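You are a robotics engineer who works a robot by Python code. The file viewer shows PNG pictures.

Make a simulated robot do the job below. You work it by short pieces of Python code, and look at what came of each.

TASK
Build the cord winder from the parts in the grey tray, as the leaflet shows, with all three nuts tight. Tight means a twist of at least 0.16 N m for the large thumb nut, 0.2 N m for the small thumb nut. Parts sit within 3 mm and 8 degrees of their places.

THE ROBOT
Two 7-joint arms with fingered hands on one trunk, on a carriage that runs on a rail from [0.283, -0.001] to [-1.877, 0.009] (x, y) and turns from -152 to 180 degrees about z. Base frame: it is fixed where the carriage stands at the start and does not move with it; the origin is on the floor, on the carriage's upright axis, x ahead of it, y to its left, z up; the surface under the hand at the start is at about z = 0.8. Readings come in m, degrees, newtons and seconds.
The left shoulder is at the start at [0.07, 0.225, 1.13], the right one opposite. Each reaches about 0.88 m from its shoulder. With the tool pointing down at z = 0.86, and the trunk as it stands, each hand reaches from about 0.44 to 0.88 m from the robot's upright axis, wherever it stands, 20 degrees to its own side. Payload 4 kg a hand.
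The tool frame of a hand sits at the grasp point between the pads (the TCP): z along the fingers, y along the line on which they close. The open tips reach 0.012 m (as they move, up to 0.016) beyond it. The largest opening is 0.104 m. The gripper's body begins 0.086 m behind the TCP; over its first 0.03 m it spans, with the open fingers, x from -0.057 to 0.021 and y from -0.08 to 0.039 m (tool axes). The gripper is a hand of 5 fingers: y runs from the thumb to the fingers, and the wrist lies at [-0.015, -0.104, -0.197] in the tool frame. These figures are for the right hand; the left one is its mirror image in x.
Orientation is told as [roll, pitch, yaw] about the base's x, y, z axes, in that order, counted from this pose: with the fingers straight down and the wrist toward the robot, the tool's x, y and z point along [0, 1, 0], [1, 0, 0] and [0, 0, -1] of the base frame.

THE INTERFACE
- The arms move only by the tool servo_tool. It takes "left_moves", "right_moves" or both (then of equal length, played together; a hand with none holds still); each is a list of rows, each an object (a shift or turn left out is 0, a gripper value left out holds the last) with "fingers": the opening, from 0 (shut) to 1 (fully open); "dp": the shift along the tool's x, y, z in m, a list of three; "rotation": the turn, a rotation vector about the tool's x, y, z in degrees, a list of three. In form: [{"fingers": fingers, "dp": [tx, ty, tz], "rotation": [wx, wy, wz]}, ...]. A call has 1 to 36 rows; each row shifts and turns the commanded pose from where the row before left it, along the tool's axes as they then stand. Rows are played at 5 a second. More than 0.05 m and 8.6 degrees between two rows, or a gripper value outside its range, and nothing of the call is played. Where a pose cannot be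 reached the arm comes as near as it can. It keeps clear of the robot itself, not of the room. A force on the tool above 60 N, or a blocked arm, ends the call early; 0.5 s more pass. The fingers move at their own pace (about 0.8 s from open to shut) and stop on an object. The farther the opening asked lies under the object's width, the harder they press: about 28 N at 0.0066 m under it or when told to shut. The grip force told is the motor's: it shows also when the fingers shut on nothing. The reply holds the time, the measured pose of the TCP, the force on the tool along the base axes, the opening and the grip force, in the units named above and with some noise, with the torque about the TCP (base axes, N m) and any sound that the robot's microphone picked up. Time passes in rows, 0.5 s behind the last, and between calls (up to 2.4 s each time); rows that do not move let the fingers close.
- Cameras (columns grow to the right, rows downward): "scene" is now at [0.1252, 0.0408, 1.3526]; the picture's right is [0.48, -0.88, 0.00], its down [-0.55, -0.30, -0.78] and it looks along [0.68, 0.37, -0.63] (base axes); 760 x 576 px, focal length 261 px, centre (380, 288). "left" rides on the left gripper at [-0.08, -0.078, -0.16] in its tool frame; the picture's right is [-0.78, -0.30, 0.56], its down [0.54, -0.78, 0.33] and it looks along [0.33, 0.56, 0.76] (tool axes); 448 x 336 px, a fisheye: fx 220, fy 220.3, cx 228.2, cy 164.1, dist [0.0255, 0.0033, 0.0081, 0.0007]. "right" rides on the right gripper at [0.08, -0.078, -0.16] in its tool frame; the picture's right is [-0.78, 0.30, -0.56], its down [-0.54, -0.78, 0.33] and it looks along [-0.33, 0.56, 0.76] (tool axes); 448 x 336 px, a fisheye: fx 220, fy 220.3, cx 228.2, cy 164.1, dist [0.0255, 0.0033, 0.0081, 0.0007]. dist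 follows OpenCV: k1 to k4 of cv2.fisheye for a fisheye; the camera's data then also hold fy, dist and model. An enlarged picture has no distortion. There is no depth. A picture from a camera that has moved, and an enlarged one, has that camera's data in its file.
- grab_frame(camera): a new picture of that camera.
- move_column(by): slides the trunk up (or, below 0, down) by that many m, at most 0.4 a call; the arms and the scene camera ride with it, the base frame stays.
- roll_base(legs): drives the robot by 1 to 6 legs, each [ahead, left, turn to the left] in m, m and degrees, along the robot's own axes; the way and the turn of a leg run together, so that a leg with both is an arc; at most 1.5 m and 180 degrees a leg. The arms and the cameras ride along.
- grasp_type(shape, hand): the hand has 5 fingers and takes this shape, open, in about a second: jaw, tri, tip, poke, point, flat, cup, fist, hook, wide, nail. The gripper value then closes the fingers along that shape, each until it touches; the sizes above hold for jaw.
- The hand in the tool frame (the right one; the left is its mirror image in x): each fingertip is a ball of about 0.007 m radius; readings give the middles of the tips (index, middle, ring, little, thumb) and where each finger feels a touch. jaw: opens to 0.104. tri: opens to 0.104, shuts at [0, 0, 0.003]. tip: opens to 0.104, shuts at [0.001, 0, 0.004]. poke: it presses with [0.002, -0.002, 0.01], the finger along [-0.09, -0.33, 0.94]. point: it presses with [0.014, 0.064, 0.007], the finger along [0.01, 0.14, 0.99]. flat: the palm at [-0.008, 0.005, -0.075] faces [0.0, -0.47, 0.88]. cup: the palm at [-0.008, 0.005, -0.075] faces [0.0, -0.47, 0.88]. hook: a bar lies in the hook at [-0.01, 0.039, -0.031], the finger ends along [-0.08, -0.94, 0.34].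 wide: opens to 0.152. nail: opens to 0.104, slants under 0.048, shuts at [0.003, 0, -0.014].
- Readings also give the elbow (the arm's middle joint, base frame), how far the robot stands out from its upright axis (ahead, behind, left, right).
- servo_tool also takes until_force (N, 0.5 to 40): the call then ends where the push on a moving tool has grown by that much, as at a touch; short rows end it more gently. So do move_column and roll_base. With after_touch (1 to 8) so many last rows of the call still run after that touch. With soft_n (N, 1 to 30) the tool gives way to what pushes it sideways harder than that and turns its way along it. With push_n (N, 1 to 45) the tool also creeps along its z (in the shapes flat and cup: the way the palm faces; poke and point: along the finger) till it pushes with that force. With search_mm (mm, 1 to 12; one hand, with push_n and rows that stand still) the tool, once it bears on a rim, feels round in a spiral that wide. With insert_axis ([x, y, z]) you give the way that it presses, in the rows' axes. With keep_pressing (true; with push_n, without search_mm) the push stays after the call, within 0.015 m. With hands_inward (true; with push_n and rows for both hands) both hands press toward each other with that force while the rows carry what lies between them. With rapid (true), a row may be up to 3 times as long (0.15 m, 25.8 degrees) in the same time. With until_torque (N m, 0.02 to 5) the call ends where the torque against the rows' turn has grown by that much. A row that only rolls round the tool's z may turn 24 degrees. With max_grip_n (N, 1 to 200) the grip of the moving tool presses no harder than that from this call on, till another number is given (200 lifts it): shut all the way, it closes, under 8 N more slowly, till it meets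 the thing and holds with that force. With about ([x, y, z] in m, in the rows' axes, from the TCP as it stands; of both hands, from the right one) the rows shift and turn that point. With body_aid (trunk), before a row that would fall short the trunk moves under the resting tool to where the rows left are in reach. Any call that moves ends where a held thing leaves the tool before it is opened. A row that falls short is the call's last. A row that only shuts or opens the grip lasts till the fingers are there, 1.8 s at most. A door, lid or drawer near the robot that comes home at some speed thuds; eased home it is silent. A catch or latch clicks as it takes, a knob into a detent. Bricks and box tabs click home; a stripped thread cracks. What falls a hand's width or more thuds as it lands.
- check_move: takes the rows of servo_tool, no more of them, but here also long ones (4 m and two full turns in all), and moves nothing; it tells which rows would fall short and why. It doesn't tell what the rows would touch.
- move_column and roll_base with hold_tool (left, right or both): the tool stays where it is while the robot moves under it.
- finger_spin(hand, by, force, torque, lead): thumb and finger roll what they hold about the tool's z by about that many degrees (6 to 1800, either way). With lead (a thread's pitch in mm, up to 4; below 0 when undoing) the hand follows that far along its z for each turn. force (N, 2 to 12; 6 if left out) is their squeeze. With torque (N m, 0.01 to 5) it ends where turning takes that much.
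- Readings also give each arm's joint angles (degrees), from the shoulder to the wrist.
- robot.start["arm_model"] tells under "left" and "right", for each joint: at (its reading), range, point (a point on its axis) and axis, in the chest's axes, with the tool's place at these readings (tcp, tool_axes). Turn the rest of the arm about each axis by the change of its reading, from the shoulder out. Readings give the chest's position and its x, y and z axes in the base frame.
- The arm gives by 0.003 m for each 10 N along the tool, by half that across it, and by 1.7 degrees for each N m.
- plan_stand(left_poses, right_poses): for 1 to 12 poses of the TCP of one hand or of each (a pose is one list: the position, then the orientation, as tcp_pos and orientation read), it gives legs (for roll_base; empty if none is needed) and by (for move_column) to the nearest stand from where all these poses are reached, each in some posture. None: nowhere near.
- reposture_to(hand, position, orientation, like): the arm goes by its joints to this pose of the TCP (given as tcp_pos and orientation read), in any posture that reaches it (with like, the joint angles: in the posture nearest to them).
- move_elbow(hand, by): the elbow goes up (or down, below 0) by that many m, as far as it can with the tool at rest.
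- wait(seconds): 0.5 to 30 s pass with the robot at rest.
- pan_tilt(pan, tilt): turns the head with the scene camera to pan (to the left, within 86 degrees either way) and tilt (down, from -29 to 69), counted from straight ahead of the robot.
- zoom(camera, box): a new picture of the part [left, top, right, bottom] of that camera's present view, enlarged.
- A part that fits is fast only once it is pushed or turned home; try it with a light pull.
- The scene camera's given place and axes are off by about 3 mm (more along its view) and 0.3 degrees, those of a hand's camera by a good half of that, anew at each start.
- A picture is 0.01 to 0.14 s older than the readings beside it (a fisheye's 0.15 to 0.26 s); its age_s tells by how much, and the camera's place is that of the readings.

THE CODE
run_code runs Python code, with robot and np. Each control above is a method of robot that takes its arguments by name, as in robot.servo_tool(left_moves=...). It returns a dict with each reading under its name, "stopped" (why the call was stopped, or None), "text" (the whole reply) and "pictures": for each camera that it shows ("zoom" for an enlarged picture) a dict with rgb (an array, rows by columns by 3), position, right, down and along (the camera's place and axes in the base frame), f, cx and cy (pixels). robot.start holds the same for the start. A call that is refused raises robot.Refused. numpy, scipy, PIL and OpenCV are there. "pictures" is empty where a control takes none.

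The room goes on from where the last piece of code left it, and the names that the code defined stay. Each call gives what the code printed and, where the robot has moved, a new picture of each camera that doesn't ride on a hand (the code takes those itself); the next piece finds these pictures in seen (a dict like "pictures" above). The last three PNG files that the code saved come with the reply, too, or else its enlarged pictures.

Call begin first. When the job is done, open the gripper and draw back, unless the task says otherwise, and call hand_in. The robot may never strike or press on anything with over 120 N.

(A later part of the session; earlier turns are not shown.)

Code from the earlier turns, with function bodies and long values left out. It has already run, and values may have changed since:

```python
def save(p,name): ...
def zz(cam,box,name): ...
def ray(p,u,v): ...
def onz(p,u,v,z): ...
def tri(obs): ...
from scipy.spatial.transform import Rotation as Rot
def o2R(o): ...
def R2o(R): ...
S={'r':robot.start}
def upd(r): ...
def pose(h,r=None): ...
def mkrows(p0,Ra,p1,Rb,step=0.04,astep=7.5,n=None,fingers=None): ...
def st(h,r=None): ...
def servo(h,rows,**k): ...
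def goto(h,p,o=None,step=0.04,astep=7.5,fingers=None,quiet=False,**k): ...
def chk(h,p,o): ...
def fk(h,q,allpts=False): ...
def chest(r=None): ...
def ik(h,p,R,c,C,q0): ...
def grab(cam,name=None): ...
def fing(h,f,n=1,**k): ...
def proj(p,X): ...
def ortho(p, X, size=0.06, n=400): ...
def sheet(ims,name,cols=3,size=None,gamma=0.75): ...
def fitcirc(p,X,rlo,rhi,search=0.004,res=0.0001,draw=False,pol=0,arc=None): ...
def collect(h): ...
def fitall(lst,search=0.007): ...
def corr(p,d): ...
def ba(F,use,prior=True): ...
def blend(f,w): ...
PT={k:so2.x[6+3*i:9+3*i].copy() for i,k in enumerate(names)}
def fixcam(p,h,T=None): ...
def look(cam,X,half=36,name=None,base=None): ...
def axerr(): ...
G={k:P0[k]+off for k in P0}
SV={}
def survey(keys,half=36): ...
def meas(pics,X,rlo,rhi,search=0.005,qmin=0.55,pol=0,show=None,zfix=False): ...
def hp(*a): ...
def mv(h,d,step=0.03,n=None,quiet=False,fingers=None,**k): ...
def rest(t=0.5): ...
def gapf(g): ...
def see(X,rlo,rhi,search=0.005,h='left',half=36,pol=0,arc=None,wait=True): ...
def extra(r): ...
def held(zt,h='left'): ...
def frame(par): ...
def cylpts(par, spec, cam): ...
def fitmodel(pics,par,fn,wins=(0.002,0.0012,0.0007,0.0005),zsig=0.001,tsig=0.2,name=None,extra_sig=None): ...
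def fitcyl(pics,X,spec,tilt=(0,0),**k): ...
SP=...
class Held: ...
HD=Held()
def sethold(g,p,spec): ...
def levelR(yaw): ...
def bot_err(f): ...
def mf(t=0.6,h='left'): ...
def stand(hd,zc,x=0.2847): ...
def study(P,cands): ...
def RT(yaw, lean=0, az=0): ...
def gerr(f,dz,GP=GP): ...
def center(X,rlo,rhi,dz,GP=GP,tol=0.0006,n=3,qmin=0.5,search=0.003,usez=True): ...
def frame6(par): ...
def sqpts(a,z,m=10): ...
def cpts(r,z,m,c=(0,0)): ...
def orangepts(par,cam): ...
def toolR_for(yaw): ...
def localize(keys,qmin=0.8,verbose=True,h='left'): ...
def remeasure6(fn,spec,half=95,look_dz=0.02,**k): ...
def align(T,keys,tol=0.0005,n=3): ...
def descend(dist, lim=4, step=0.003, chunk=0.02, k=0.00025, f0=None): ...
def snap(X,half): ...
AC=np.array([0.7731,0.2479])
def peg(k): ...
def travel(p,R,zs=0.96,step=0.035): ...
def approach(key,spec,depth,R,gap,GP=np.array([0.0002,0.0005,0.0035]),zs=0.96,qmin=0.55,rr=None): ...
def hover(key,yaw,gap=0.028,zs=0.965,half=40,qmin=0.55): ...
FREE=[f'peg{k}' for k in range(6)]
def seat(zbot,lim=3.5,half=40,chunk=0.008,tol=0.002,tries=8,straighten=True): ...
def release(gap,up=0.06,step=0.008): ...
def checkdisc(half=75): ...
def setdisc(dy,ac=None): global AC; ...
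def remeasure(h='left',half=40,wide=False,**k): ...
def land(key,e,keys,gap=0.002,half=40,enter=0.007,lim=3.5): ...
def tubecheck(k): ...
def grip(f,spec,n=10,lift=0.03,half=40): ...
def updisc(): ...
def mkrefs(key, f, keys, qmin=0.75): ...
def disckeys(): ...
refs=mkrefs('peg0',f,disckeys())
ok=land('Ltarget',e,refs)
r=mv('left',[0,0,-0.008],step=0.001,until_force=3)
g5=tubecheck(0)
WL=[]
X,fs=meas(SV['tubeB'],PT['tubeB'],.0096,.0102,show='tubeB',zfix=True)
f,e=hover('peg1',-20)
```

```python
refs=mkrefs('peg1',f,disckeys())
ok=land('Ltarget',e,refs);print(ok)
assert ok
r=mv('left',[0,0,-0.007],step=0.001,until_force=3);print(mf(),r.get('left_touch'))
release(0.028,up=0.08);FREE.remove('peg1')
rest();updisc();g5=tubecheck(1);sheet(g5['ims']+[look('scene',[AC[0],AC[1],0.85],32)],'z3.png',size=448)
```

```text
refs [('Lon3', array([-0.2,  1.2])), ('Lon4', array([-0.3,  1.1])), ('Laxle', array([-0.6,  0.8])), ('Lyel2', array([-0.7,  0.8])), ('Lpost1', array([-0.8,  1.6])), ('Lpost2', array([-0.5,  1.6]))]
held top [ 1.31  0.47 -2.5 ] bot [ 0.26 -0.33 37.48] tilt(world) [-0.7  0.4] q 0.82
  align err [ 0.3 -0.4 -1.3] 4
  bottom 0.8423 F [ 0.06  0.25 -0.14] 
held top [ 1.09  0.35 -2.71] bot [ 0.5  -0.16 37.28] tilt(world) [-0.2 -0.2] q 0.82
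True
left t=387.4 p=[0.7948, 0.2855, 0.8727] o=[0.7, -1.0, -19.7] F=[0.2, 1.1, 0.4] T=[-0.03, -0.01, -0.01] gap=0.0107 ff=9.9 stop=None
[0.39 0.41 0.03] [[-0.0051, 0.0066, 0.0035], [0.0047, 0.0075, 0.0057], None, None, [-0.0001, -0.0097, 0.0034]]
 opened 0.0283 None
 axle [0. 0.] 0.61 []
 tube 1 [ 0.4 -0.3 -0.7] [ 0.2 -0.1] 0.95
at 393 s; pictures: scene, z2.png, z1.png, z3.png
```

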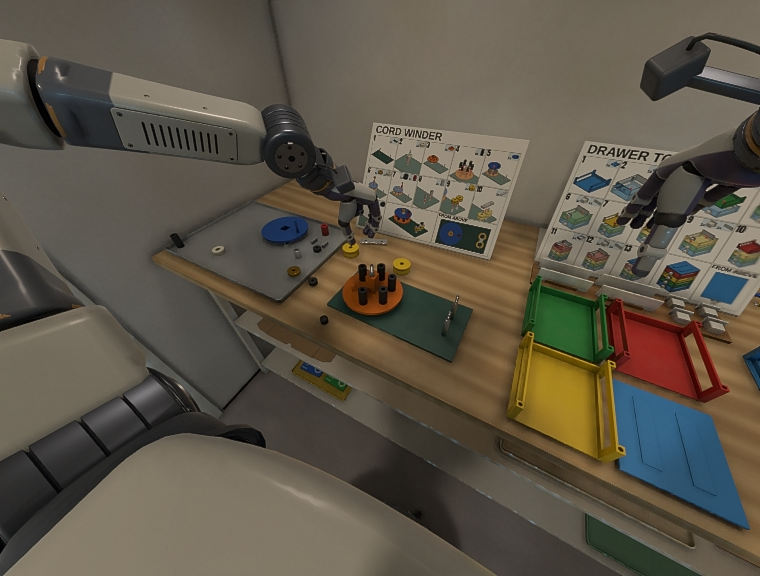

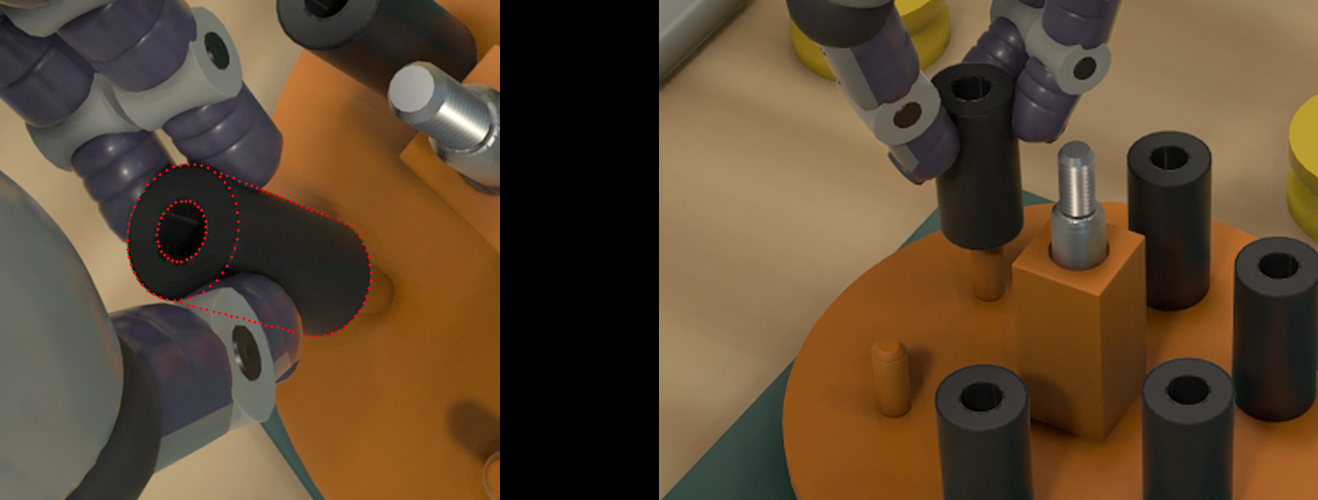

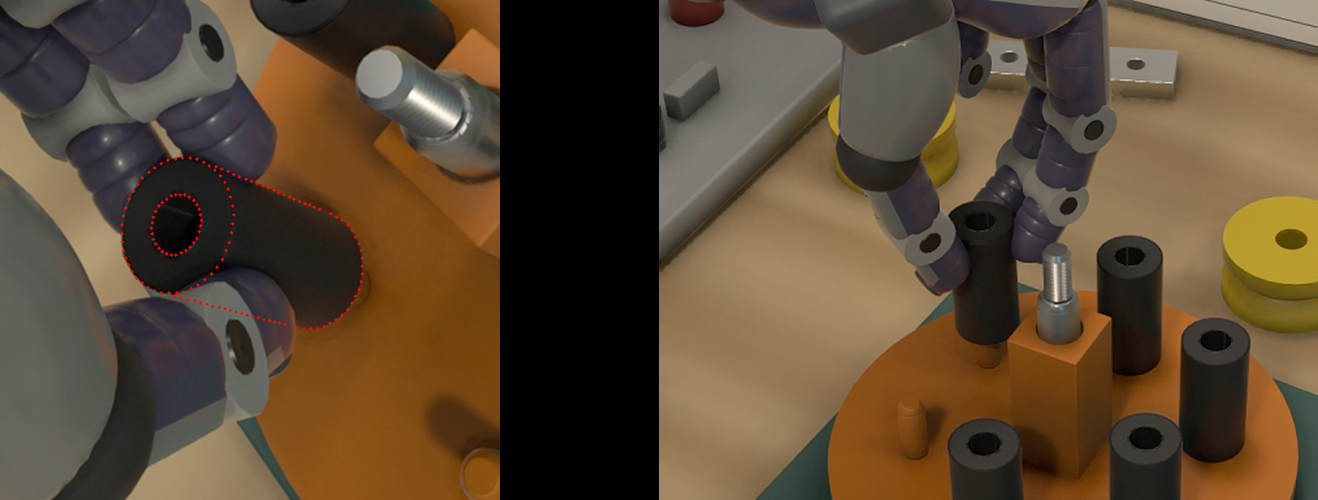

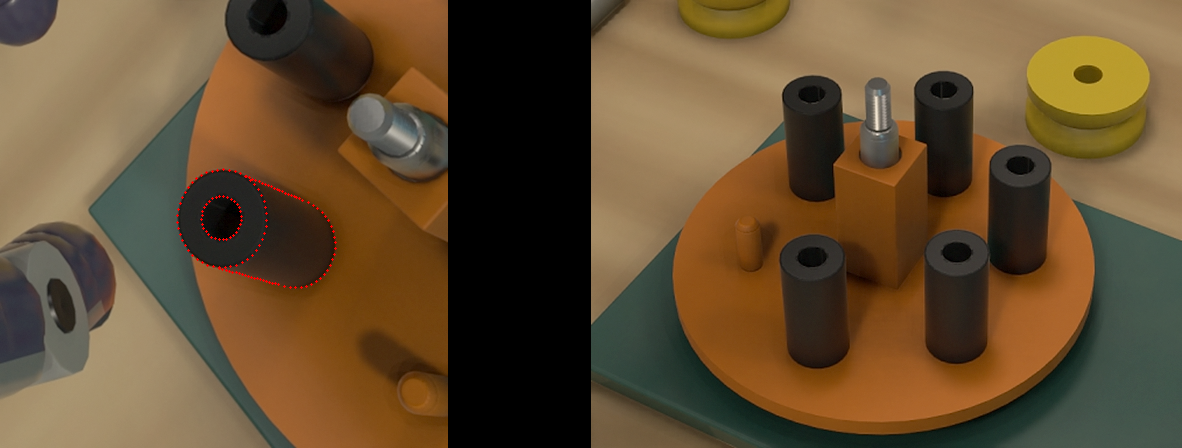

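```python
fing('left',gapf(0.034))
travel([0.69,0.74,0.93],RT(0,30,90))
for ln,yw in ((30,0),(35,0),(35,10)):
    r=goto('left',[0.69,0.76,0.91],RT(yw,ln,90),quiet=True)
    print(ln,yw,r['left_tcp_pos'],r['stands out'],r['robot x, y, heading'],'beyond',round(r['stands out'][2]+r['robot x, y, heading'][1]-r['left_tcp_pos'][1],4),r['left_joint angles'],r['left_elbow'])
Rg=RT(0,35,90)
print(chk('left',PT['tubeA']+[0,0,-0.012],R2o(Rg))['text'])
```

```text
travel [0.6891, 0.7408, 0.9302] [30.1, -0.1, -0.1] [34.2, 115.5, -50.1, 90.8, 91.6, -33.7, -17.0] elbow [0.2922, 0.54, 1.1705]
30 0 [0.6894, 0.7609, 0.9094] [0.594, 2.379, 0.795, 0.492] [0.2825, 0.0007, -0.4] beyond 0.0348 [34.8, 112.4, -52.1, 86.2, 93.7, -32.8, -21.9] [0.3002, 0.5424, 1.1587]
35 0 [0.6881, 0.761, 0.911] [0.594, 2.379, 0.789, 0.491] [0.2825, 0.0007, -0.4] beyond 0.0287 [31.7, 114.6, -52.3, 90.4, 81.6, -28.3, -10.1] [0.299, 0.5386, 1.1673]
35 10 [0.6909, 0.7589, 0.9102] [0.594, 2.379, 0.79, 0.492] [0.2825, 0.0007, -0.4] beyond 0.0318 [33.2, 114.1, -53.6, 93.8, 63.4, -30.0, 14.1] [0.298, 0.5389, 1.1637]
every row is in reach
left fingertips at the last pose, as now bent (base frame): [[0.715, 0.842, 0.825], [0.715, 0.857, 0.835], [0.684, 0.836, 0.893], [0.683, 0.842, 0.905], [0.666, 0.849, 0.831]]
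at 401 s; pictures: scene
```

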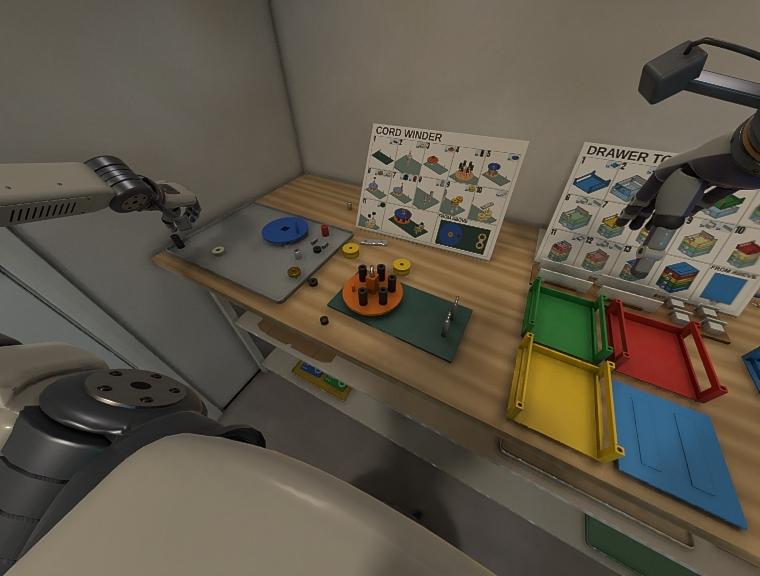

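```python
Rg=RT(0,37,90);X=PT['tubeA'];GPa=np.array([0.0002,0.0005,0.0035])
goto('left',[X[0],0.80,X[2]+0.035],Rg)
r=goto('left',X+[0,-0.002,0.025]-Rg@GPa,Rg,step=0.005,until_force=4);print(r['stands out'])
f=see(X,.0096,.0102,search=0.005);e=gerr(f,-0.013,GPa);print(f['C'].round(4),(e*1000).round(1),f['q'])
sheet([f['p'],f['im'],look('scene',X,25)],'z1.png',size=448)
```

```text
left t=402.2 p=[0.6922, 0.8006, 0.8809] o=[36.6, -0.4, -0.2] F=[0.5, 0.9, 0.6] T=[-0.02, 0.02, -0.02] gap=0.0332 ff=0.1 stop=None
left t=404.5 p=[0.6885, 0.8429, 0.873] o=[37.0, -0.1, -0.1] F=[-0.6, -0.2, 0.2] T=[0.04, -0.02, -0.03] gap=0.0332 ff=0.1 stop=None
[0.594, 2.379, 0.869, 0.492]
[0.6905 0.8503 0.8447] [  1.8   6.2 -38.7] 0.6111111111111112
at 405 s; pictures: scene, z1.png
```

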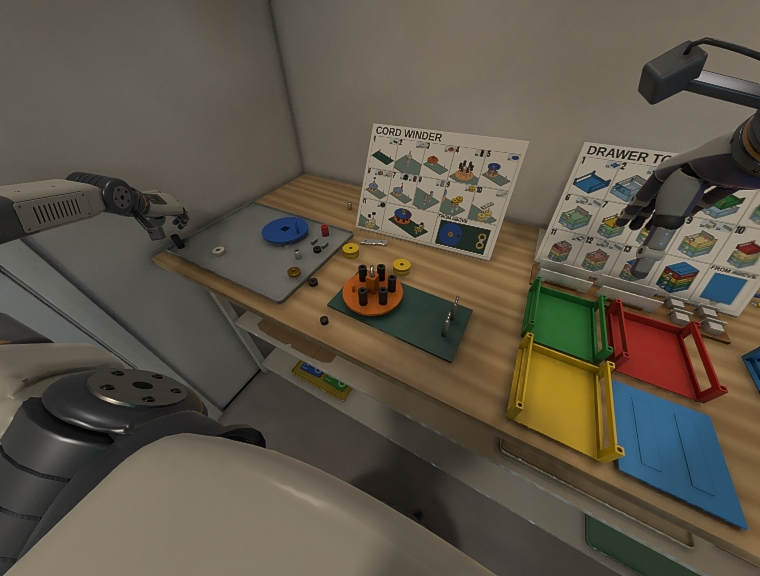

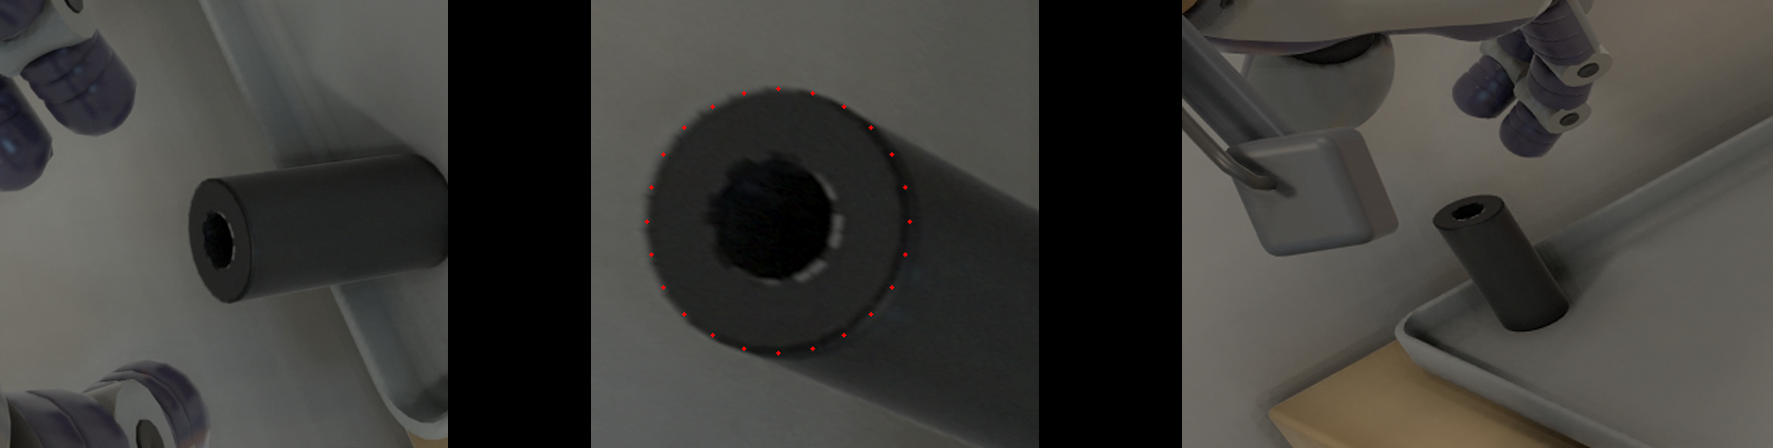

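```python
p=look('left',X-[0,0,0.02],half=40)
g1=fitcyl([p],f['C'],SP['tube'],zsig=0.004,tsig=0.005);print(g1['C'].round(4),g1['tilt'].round(1),g1['q'])
g2=fitcyl([SV['tubeA'][1]],X,SP['tube'],zsig=0.004,tsig=0.005);print(g2['C'].round(4),g2['tilt'].round(1),g2['q'])
print(p['tool'][0],S['r']['left_tcp_pos'])
sheet(g1['ims']+g2['ims'],'z1.png',size=500)
```

```text
[0.6913 0.8518 0.8439] [-1.3  0.6] 0.8541666666666666
[0.6912 0.8513 0.8421] [-0.6  0.1] 0.9027777777777778
[0.68826679 0.84178454 0.87307338] [0.6886, 0.8425, 0.8731]
at 405 s; pictures: z1.png
```

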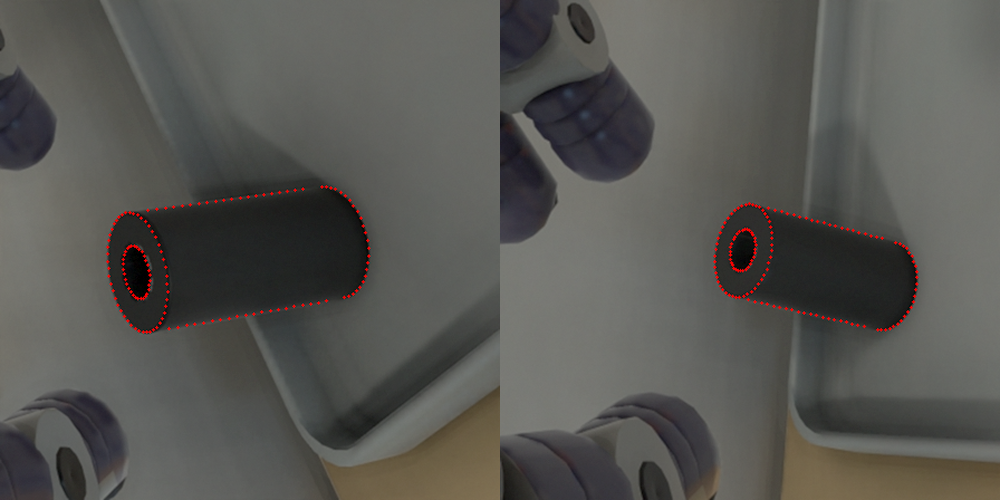

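```python
X=np.array([0.691,0.8502,0.8442]);tp,tR=p['tool'];e=X+[0,0,-0.013]-(tp+tR@GPa);print(e)
r=mv('left',[e[0],e[1],0],step=0.002,until_force=3);print(r['stands out']);assert not r['stopped']
r=mv('left',[0,0,e[2]],step=0.004,until_force=3.5);print(r['stands out']);assert not r['stopped']
rest();p=look('left',X-[0,0,0.02],half=40);g1=fitcyl([p],X,SP['tube'],zsig=0.001,tsig=0.005);tp,tR=p['tool']
e=g1['C']+[0,0,-0.013]-(tp+tR@GPa);print(g1['C'].round(4),g1['q'],(e*1000).round(1))
sheet(g1['ims']+[look('scene',X,25)],'z1.png',size=500)
```

```text
[ 0.00221833  0.00614787 -0.03920263]
left t=406.2 p=[0.6904, 0.8477, 0.8716] o=[37.1, -0.1, -0.3] F=[0.5, 0.1, 0.2] T=[-0.02, 0.01, 0.01] gap=0.0332 ff=0.0 stop=None
[0.594, 2.379, 0.875, 0.492]
left t=408.6 p=[0.6898, 0.8486, 0.8335] o=[37.1, -0.2, -0.3] F=[0.6, 0.2, 0.3] T=[-0.02, -0.01, 0.0] gap=0.0332 ff=0.1 stop=None
[0.594, 2.379, 0.876, 0.492]
[0.691  0.8502 0.8436] 0.9166666666666666 [ 0.7 -0.3 -0.6]
at 409 s; pictures: scene, z1.png
```

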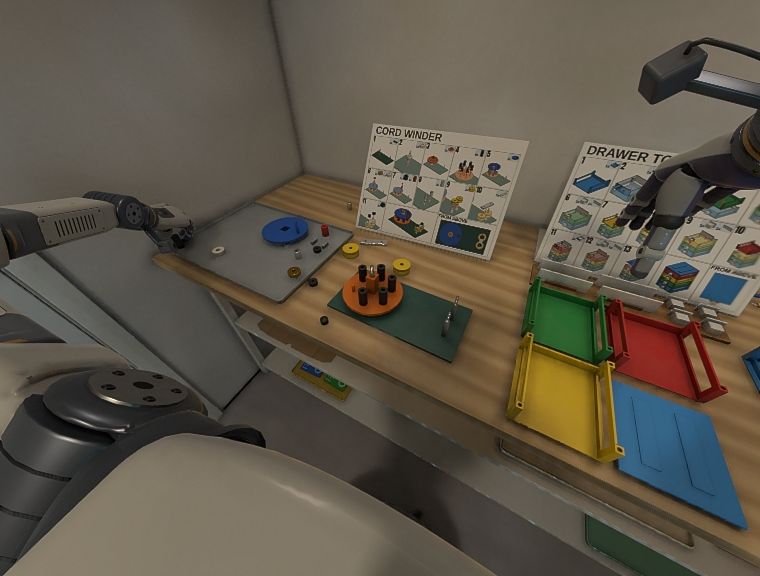

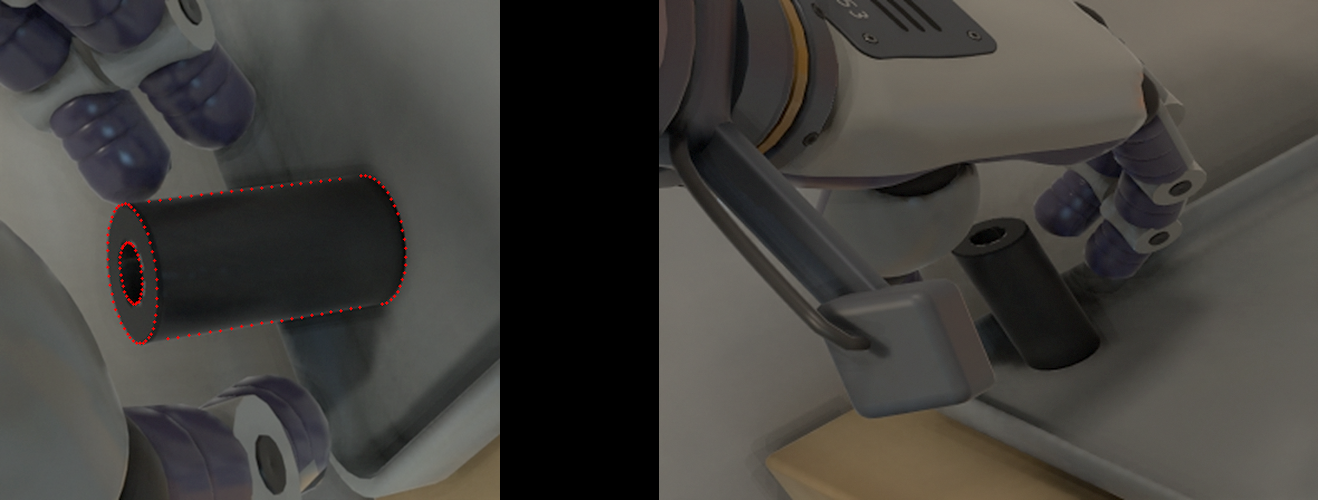

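```python
sethold(g1,p,SP['tube']);HD.z0=None
r=fing('left',0,max_grip_n=10);r=rest(0.8);print(r['left_finger_gap'],r['left_finger_force'],r.get('left_touch'))
r=mv('left',[0,-0.002,0.02],step=0.005);r=mv('left',[0,-0.05,0.02],step=0.012);r=rest();print(r.get('left_touch'))
p=look('left',held(0.01),half=45);tp,tR=p['tool'];best=None
for tx in (0,8,16,24,32):
    for dy in (0,-0.003):
        ax=Rot.from_rotvec([np.radians(tx),0,0]).as_matrix()[:,2];c=tp+tR@(GPa+[0,dy,0])+ax*0.013
        g=fitcyl([p],c,SP['tube'],tilt=(tx,0),wins=(.003,.002,.0012,.0007,.0005),zsig=0.002)
        if best is None or g['q']>best['q']: best=g
sethold(best,p,SP['tube'])
sheet(best['ims']+[look('scene',tp,25)],'z1.png',size=500)
```

```text
held top [ 7.44  1.2  -6.6 ] bot [-17.04   0.53  25.03] tilt(world) [-0.7  0.8] q 0.92
0.0135 8.7 [[-0.007, 0.0122, 0.0047], [0.0064, 0.0096, 0.0007], None, None, [0.0017, -0.0066, 0.0028]]
left t=412.8 p=[0.6907, 0.8462, 0.853] o=[37.1, -0.1, -0.3] F=[0.1, -0.1, 0.0] T=[-0.03, -0.03, 0.0] gap=0.0136 ff=7.0 stop=None
left t=414.2 p=[0.6906, 0.7956, 0.8717] o=[37.1, 0.3, -0.2] F=[0.7, 0.5, 0.3] T=[0.02, 0.02, 0.03] gap=0.0136 ff=7.5 stop=None
[[-0.0053, 0.0122, 0.0047], [0.0049, 0.0092, 0.0027], None, None, [0.0008, -0.0072, 0.0031]]
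held top [ 5.34  3.18 -8.35] bot [-13.06   2.65  27.16] tilt(world) [9.7 1.1] q 0.94
at 415 s; pictures: scene, z1.png
```

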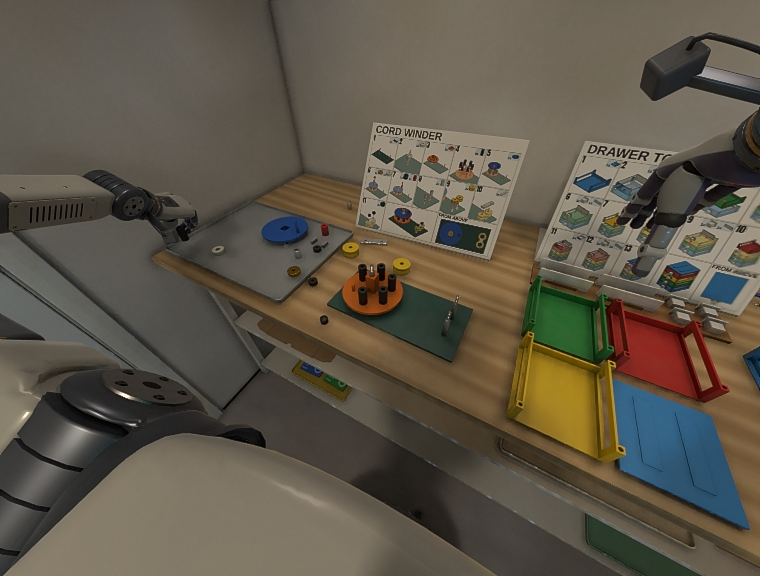

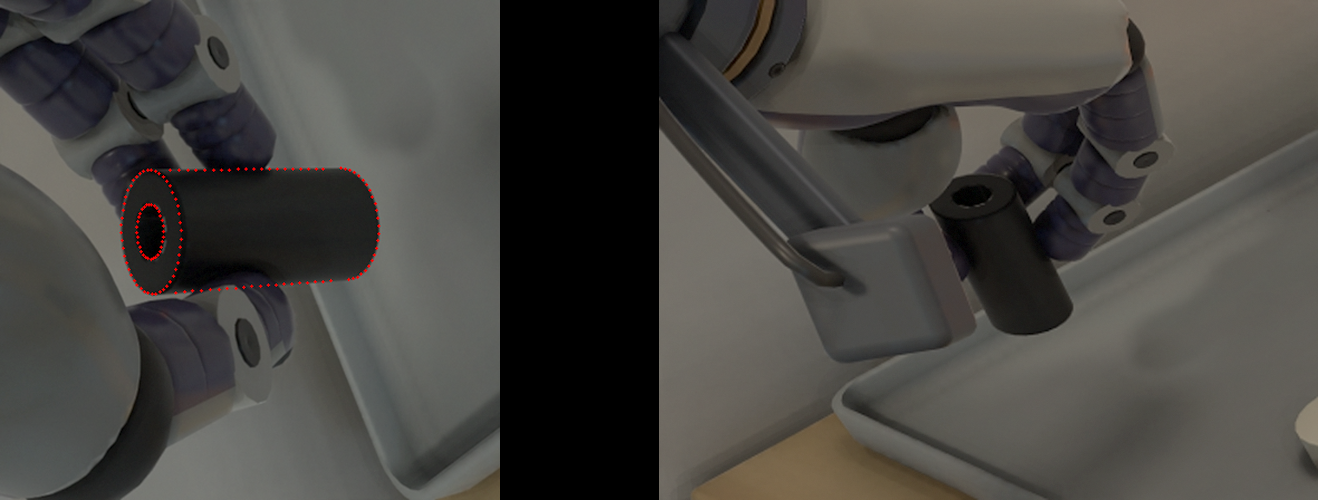

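```python
def levelR(yaw,R=None):
    R=o2R([0,0,yaw]) if R is None else R
    a=R@HD.ax;v=np.cross(a,[0,0,1.]);n=np.linalg.norm(v)
    return Rot.from_rotvec(v/max(n,1e-9)*np.arctan2(n,a[2])).as_matrix()@R
def setdown(xy,zfloor,yaw,gap,half=45):
    R=levelR(yaw);travel(np.r_[xy,zfloor+0.02]-R@HD.bot,R,zs=0.89)
    for i in range(2):
        rest();g=remeasure(half=half)
        if np.hypot(*g['tilt'])<1: break
        R=levelR(yaw);goto('left',np.r_[xy,zfloor+0.012]-R@HD.bot,R,quiet=True)
    tp,tR=pose('left');zb=(tp+tR@HD.bot)[2]
    r=mv('left',[0,0,zfloor-zb-0.003],step=0.001,until_force=2.5);F=mf();print(F)
    g=remeasure(half=half);print(' top',g['C'].round(4))
    sheet(g['ims'],'z2.png',size=448)
    assert np.hypot(*g['tilt'])<4 and (r['stopped'] or F[2]>0.8)
    release(gap,up=0.06)
    return g['C']
X=setdown([0.735,0.615],0.8045,0,0.036)
PT['tubeA']=np.array([X[0],X[1],0.8445])
f=approach('tubeA',SP['tube'],0.008,RT(25),0.034,zs=0.89)
g=grip(f,SP['tube'])
f,e=hover('peg2',42);updisc()
```

```text
travel [0.7325, 0.6131, 0.8544] [27.3, -0.9, -0.4] [26.1, 109.4, -44.4, 109.4, 57.9, -38.2, 24.6] elbow [0.3267, 0.5486, 1.1475]
held top [ 4.92  3.   -8.68] bot [-12.48   2.66  27.34] tilt(world) [ 1.6 -0.5] q 0.92
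held top [ 5.    3.09 -8.53] bot [-12.37   2.67  27.51] tilt(world) [0.1 0.3] q 0.9
left t=423.2 p=[0.7319, 0.6149, 0.8336] o=[25.8, -0.4, -0.2] F=[-0.4, 0.8, 1.0] T=[0.02, -0.01, 0.02] gap=0.0146 ff=6.9 stop=None
[0.39 0.35 1.61]
held top [ 4.95  2.84 -8.98] bot [-12.85   2.11  26.83] tilt(world) [-0.7  0.7] q 0.92
 top [0.7348 0.6149 0.8434]
 opened 0.0364 None
 travel [0.7314, 0.6144, 0.8936] [0.0, -0.3, 25.3] [29.9, 110.1, -40.7, 100.1, 86.7, -44.7, 32.0] elbow [0.3145, 0.5478, 1.1496]
 seen [0.734  0.6148 0.8445] [  1.7   0.  -53.6] 0.74
 seen [ -0.2  -0.5 -21.4] 0.76
  err [ 0.8 -1.2  0.6] q 0.78
  err [ 0.5  0.4 -0.5] q 0.81
  err [-0.7  1.2 -1. ] q 0.79
 grip 0.0126 7.1 [[-0.0069, 0.0071, 0.0035], [0.0076, 0.0068, 0.0029], None, None, [-0.0013, -0.0095, 0.0028]]
 lifted 0.0132 6.8 [[-0.007, 0.0065, 0.0035], [0.0075, 0.0072, 0.0031], None, None, [-0.0012, -0.0105, 0.0034]]
held top [ 0.5   0.13 -3.23] bot [ 0.51  0.27 36.77] tilt(world) [ 0.2 -0.5] q 0.84
 travel [0.7507, 0.2837, 0.9123] [0.1, 0.0, 42.2] [-31.1, 134.0, 32.0, 130.4, 77.5, -73.7, 115.3] elbow [0.4976, 0.4584, 1.2544]
held top [ 0.74  0.91 -3.46] bot [ 0.42 -0.63 36.5 ] tilt(world) [-1.8  1.4] q 0.88
held top [ 0.57  0.79 -3.73] bot [ 0.34 -0.74 36.24] tilt(world) [0.1 0.1] q 0.86
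 target [-0.1 -0.2  0. ] err [  1.   -1.6 -28.5] q 0.9
 axle [ 0.  -0.3] 1.0 [('peg2', array([-0.1, -0.3]))]
 disc yaw 0.5
at 450 s; pictures: scene, z2.png, z0.png, z1.png
```

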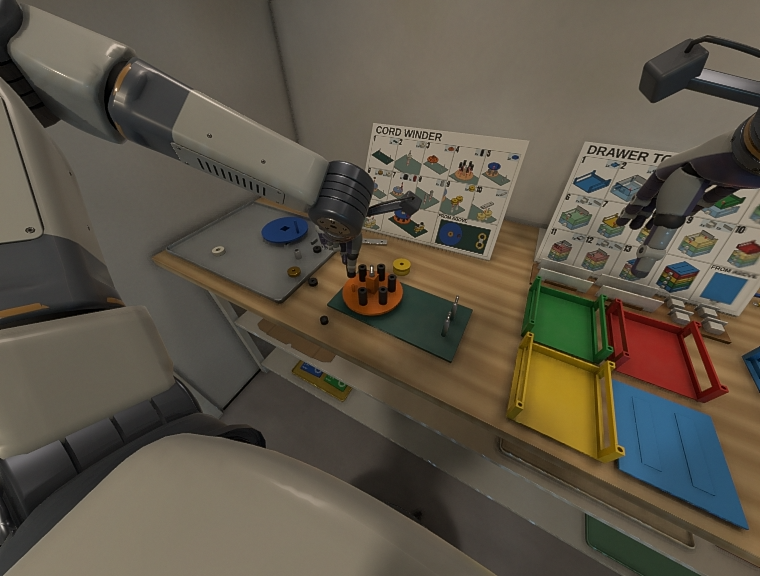

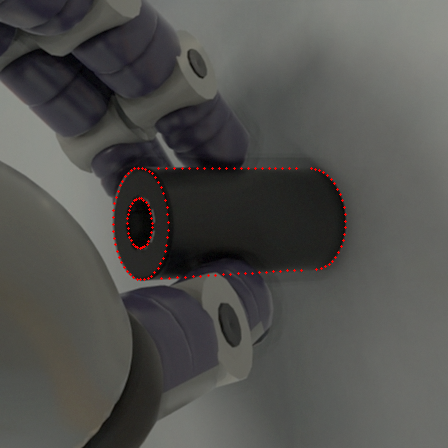

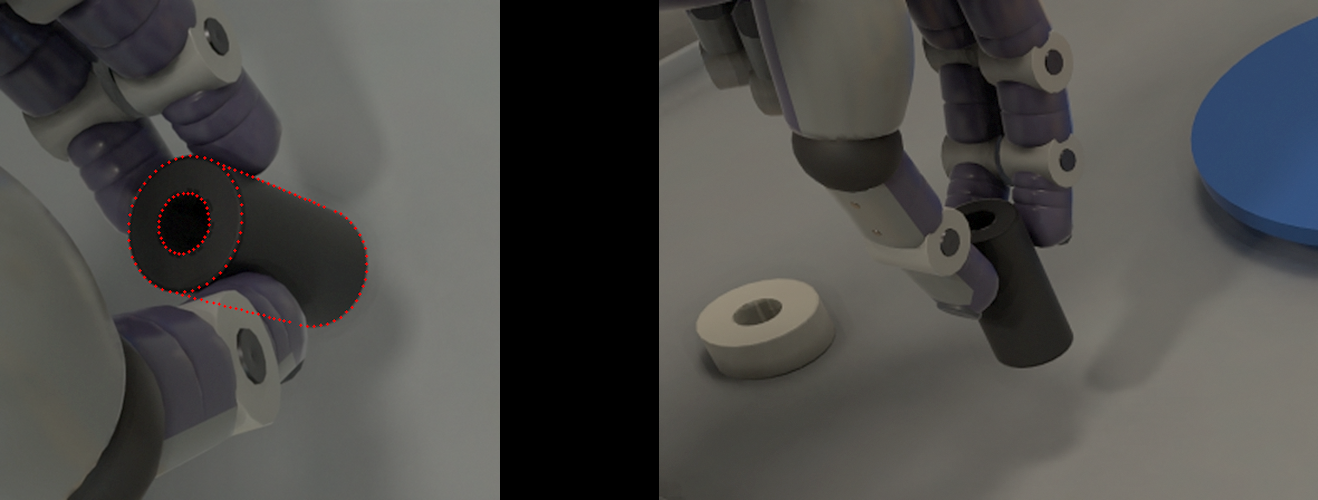

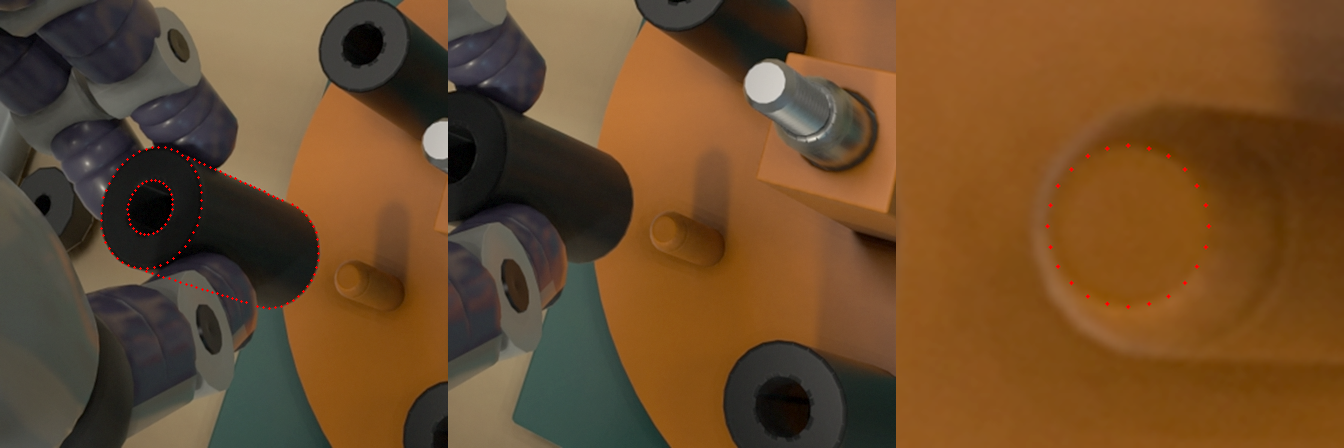

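```python
refs=mkrefs('peg2',f,disckeys())
ok=land('Ltarget',e,refs);print(ok)
assert ok
r=mv('left',[0,0,-0.005],step=0.001,until_force=3);print(mf(),r.get('left_touch'))
release(0.028,up=0.08);FREE.remove('peg2')
travel([0.76,0.33,0.96],RT(10));rest()
g=checkdisc();setdisc(np.degrees(g['par'][5]))
gs=[tubecheck(k) for k in range(6)]
sheet([x['ims'][0] for x in gs],'z2.png',size=300)
sheet(g['ims']+[look('scene',[AC[0],AC[1],0.85],32)],'z3.png',size=500)
```

```text
refs [('Lon3', array([ 0.4, -0.2])), ('Lon4', array([ 0.1, -0.3])), ('Laxle', array([ 0. , -0.3])), ('Lyel1', array([-0.7, -1. ])), ('Lyel2', array([-0.4, -0.3]))]
held top [ 0.44  0.37 -3.8 ] bot [ 0.35 -1.17 36.17] tilt(world) [0.1 0.1] q 0.88
  align err [-0.8  0.3 -2.5] 4
  align err [ 0.5 -0.1 -2.7] 4
  bottom 0.842 F [ 0.15  0.08 -0.49] 
held top [-0.83 -0.84 -4.31] bot [ 1.25 -0.59 35.63] tilt(world) [4.2 0.4] q 0.83
True
left t=457.9 p=[0.7505, 0.2843, 0.8717] o=[0.4, -2.2, 42.1] F=[0.0, 0.1, 0.5] T=[-0.04, -0.02, 0.0] gap=0.0132 ff=10.1 stop=None
[ 0.49 -0.05 -0.29] [[-0.0067, 0.0074, 0.0041], [0.0069, 0.0057, 0.0034], None, None, [-0.0011, -0.011, 0.0032]]
 opened 0.0299 None
 travel [0.7596, 0.3311, 0.9583] [0.1, 0.0, 9.6] [-20.3, 109.2, 32.1, 126.1, 78.9, -67.7, 61.2] elbow [0.4178, 0.5404, 1.1623]
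 disc [0.7737 0.2468 0.8741] [0.2 0.1 1.7] 0.72
 tube 0 [ 1.8 -1.3 -2.4] [0.1 0.3] 0.97
 tube 1 [ 1.7 -0.8 -1.5] [0.  0.2] 0.95
 tube 2 [ 2.   0.3 -3.5] [-0.4  0.6] 0.96
 tube 3 [ 0.6 -0.2 -0.2] [0.2 0.1] 0.9
 tube 4 [-0.1 -0.7 -0.5] [0.1 0.2] 0.87
 tube 5 [ 0.2 -1.7 -1.2] [0.1 0.3] 0.94
at 466 s; pictures: scene, z1.png, z2.png, z3.png
```

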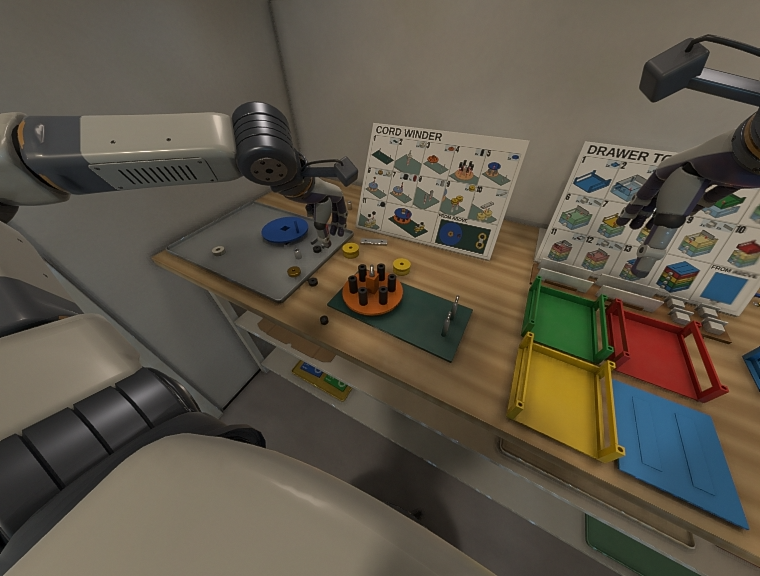

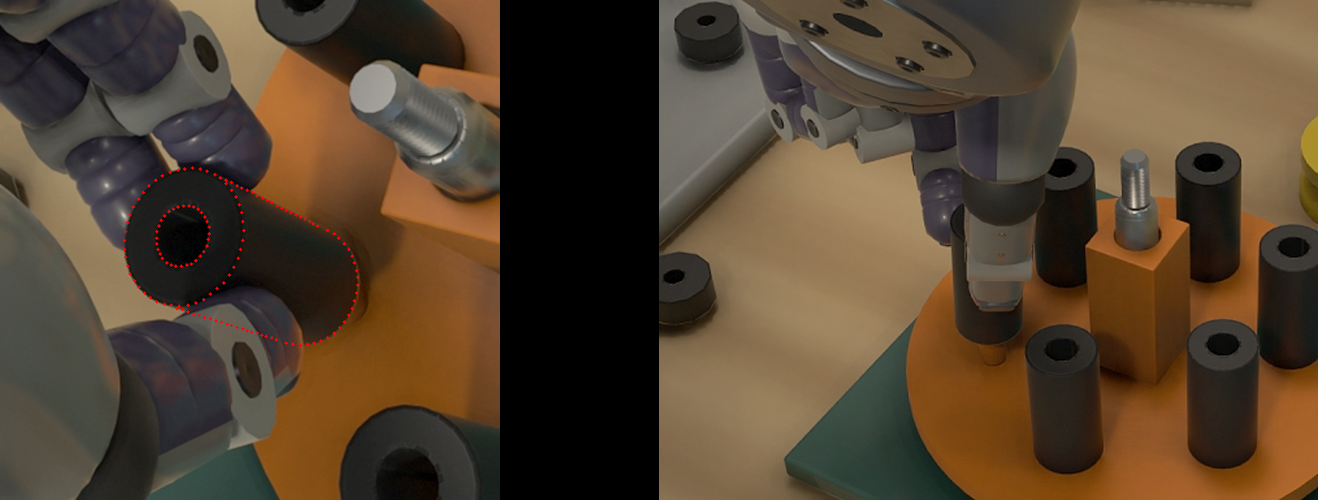

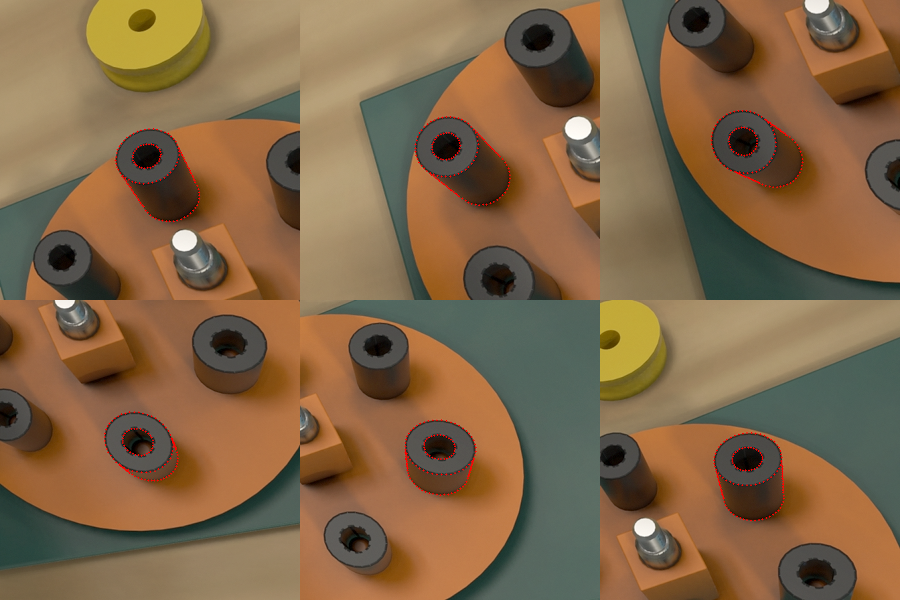

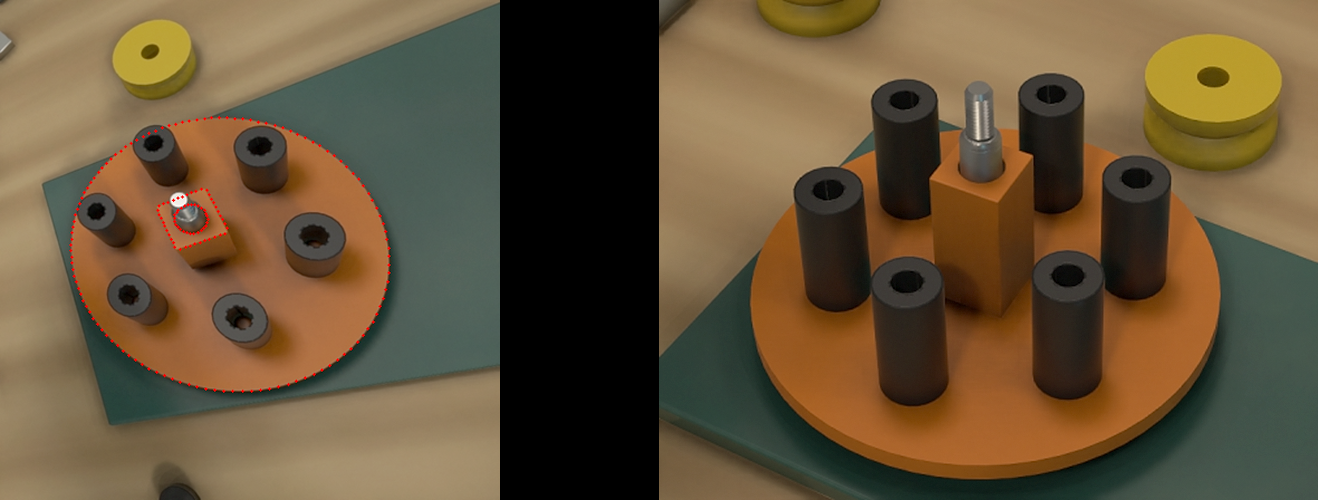

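```python
travel([0.80,0.52,0.98],RT(0))
r=upd(robot.grasp_type(shape='wide',hand='left'));print(r['left_finger_gap'],r['left_fingertips'])
sc=[]
for f_ in (0.96,0.92,0.88,0.84,1.0):
    r=fing('left',f_);print(f_,r['left_finger_gap'],r['left_fingertips'])
    if f_ in (0.88,1.0): sc.append(look('scene',held(-0.03),60))
sheet(sc+[grab('left')],'z1.png',size=448)
```

```text
travel [0.8023, 0.5206, 0.9803] [-0.3, 0.1, -0.1] [-14.5, 97.6, 28.6, 93.5, 93.6, -66.8, 8.1] elbow [0.3864, 0.5603, 1.1016]
0.1504 [[-0.0061, 0.0799, -0.0124], [0.0112, 0.0814, -0.0121], [0.0283, 0.0773, -0.0121], [0.0473, 0.0685, -0.028], [0.0008, -0.0816, -0.0139]]
0.96 0.1486 [[-0.0052, 0.0774, -0.0107], [0.0112, 0.0799, -0.0115], [0.0272, 0.0805, -0.0145], [0.045, 0.0754, -0.0344], [0.0007, -0.078, -0.0118]]
0.92 0.1418 [[-0.0057, 0.0759, -0.0092], [0.011, 0.0762, -0.0089], [0.0272, 0.0784, -0.0109], [0.0436, 0.0726, -0.0326], [-0.0003, -0.0757, -0.0083]]
0.88 0.1337 [[-0.0056, 0.0739, -0.0073], [0.0118, 0.0741, -0.0052], [0.0264, 0.0747, -0.0094], [0.0421, 0.0684, -0.0292], [0.0001, -0.0754, -0.0073]]
0.84 0.1275 [[-0.0059, 0.0708, -0.0036], [0.0111, 0.0724, -0.0029], [0.0264, 0.072, -0.008], [0.0425, 0.0684, -0.0279], [-0.0004, -0.0713, -0.0049]]
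1.0 0.1512 [[-0.0064, 0.0829, -0.0135], [0.011, 0.083, -0.0125], [0.0279, 0.0827, -0.0169], [0.0445, 0.0767, -0.0377], [-0.0001, -0.0838, -0.0151]]
at 475 s; pictures: scene, z1.png
```

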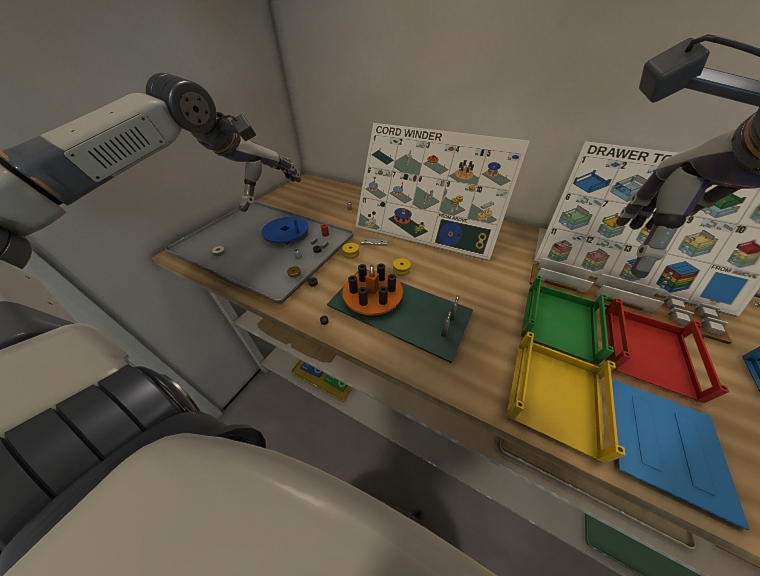

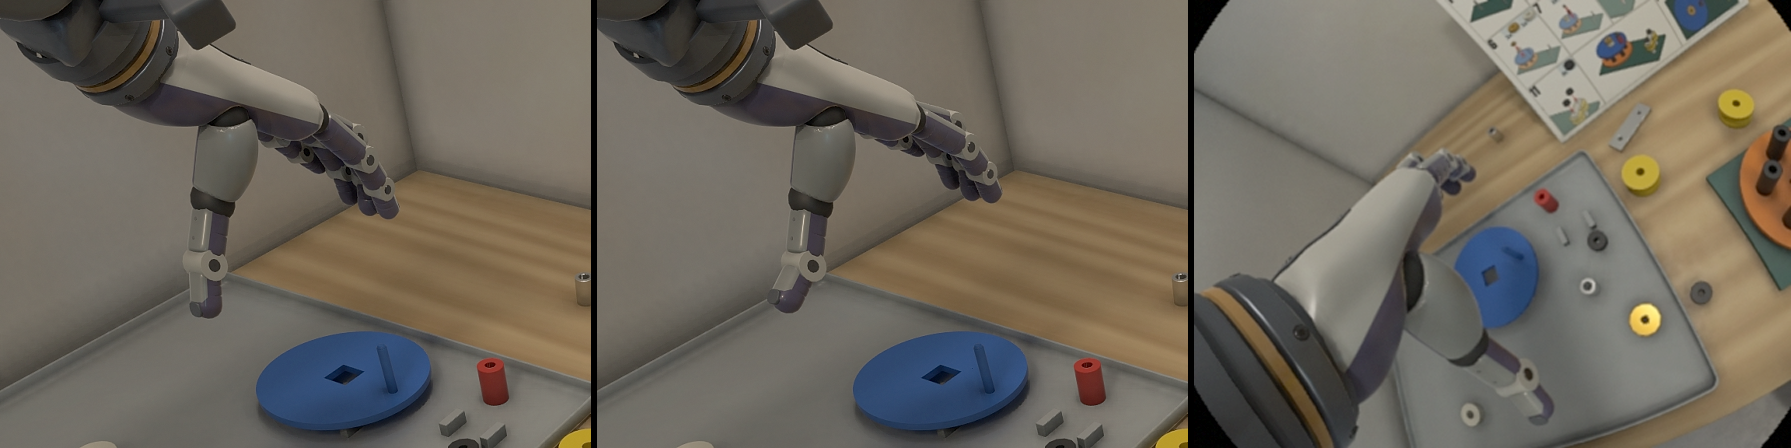

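```python
SQ=[0.0115]
def bluepts(par,cam):
    L=[sqpts(SQ[0],0),cpts(.070,0,120),cpts(.0022,PINH[0],10,c=(0,-PINR[0]))];R=frame6(par)
    v=R.T@(cam-par[:3])-[0,-PINR[0],0];az=np.arctan2(v[1],v[0])
    for sg in (-1,1):
        t=az+sg*np.pi/2;z=np.linspace(.004,PINH[0]-.005,8)
        L.append((np.c_[np.full(8,.004*np.cos(t)),np.full(8,.004*np.sin(t)-PINR[0]),z],np.tile([0,0,1.],(8,1))))
    return np.vstack([l[0] for l in L])@R.T+par[:3],np.vstack([l[1] for l in L])@R.T
PINH=[0.042];PINR=[0.052]
VB=[];VP=[]
for p_,R_ in [([0.83,0.64,0.93],RT(45)),([0.87,0.66,0.92],RT(10)),([0.885,0.625,0.89],RT(30))]:
    travel(p_,R_,zs=0.885);rest();b=grab('left');VB.append(look('left',PT['blue'],half=80,base=b));VP.append(look('left',G['bluepin'],base=b))
Xp,fs=meas(VP,G['bluepin'],.0018,.0032,show='pin',search=0.004)
Xb,fb=meas(VB,PT['blue'],.0695,.0705,show='blue',search=0.003)
print(Xp-Xb)
PINH[0]=Xp[2]-Xb[2];PINR[0]=np.hypot(*(Xp-Xb)[:2])
for a in (.0113,.0115,.0117):
    SQ[0]=a;g=fitmodel(VB[-1:],np.r_[Xb,0,0,0],bluepts,zsig=0.001,tsig=0.02);print(a,g['par'][:3].round(4),np.degrees(g['par'][3:]).round(2),g['q'])
SQ[0]=.0115
sheet(g['ims']+[ortho(VB[-1],Xb,0.04,448)]+[f['im'] for f in fs],'z1.png',size=448)
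```

```text
travel [0.8279, 0.6399, 0.9309] [-0.3, -0.1, 44.8] [-29.3, 106.6, 25.3, 80.1, 77.6, -61.5, 50.5] elbow [0.4227, 0.5466, 1.1351]
 travel [0.87, 0.6598, 0.9199] [0.2, 0.1, 10.0] [-49.6, 111.0, 38.8, 56.6, 114.6, -50.6, -11.0] elbow [0.4671, 0.5349, 1.1317]
 travel [0.8844, 0.6245, 0.8914] [-0.2, 0.0, 30.1] [-45.1, 115.3, 26.9, 69.2, 95.7, -44.3, 31.9] elbow [0.4786, 0.5278, 1.1477]
pin [0.8884 0.569  0.8629] r [1.98 1.96 1.99] q [1. 1. 1.] err [0.3 0.7 0.5]
blue [0.8886 0.6212 0.8214] r [70.02 70.08 70.17] q [0.97 0.96 0.88] err [0.3 0.6 0.4]
[-0.00018676 -0.05213619  0.04148429]
0.0113 [0.8889 0.6212 0.8218] [-0.03 -0.03 -0.13] 0.9247311827956989
0.0115 [0.8889 0.6212 0.8218] [-0.05  0.03 -0.21] 0.946236559139785
0.0117 [0.8889 0.6212 0.8218] [-0.04  0.02 -0.2 ] 0.946236559139785
at 481 s; pictures: scene, z1.png
```

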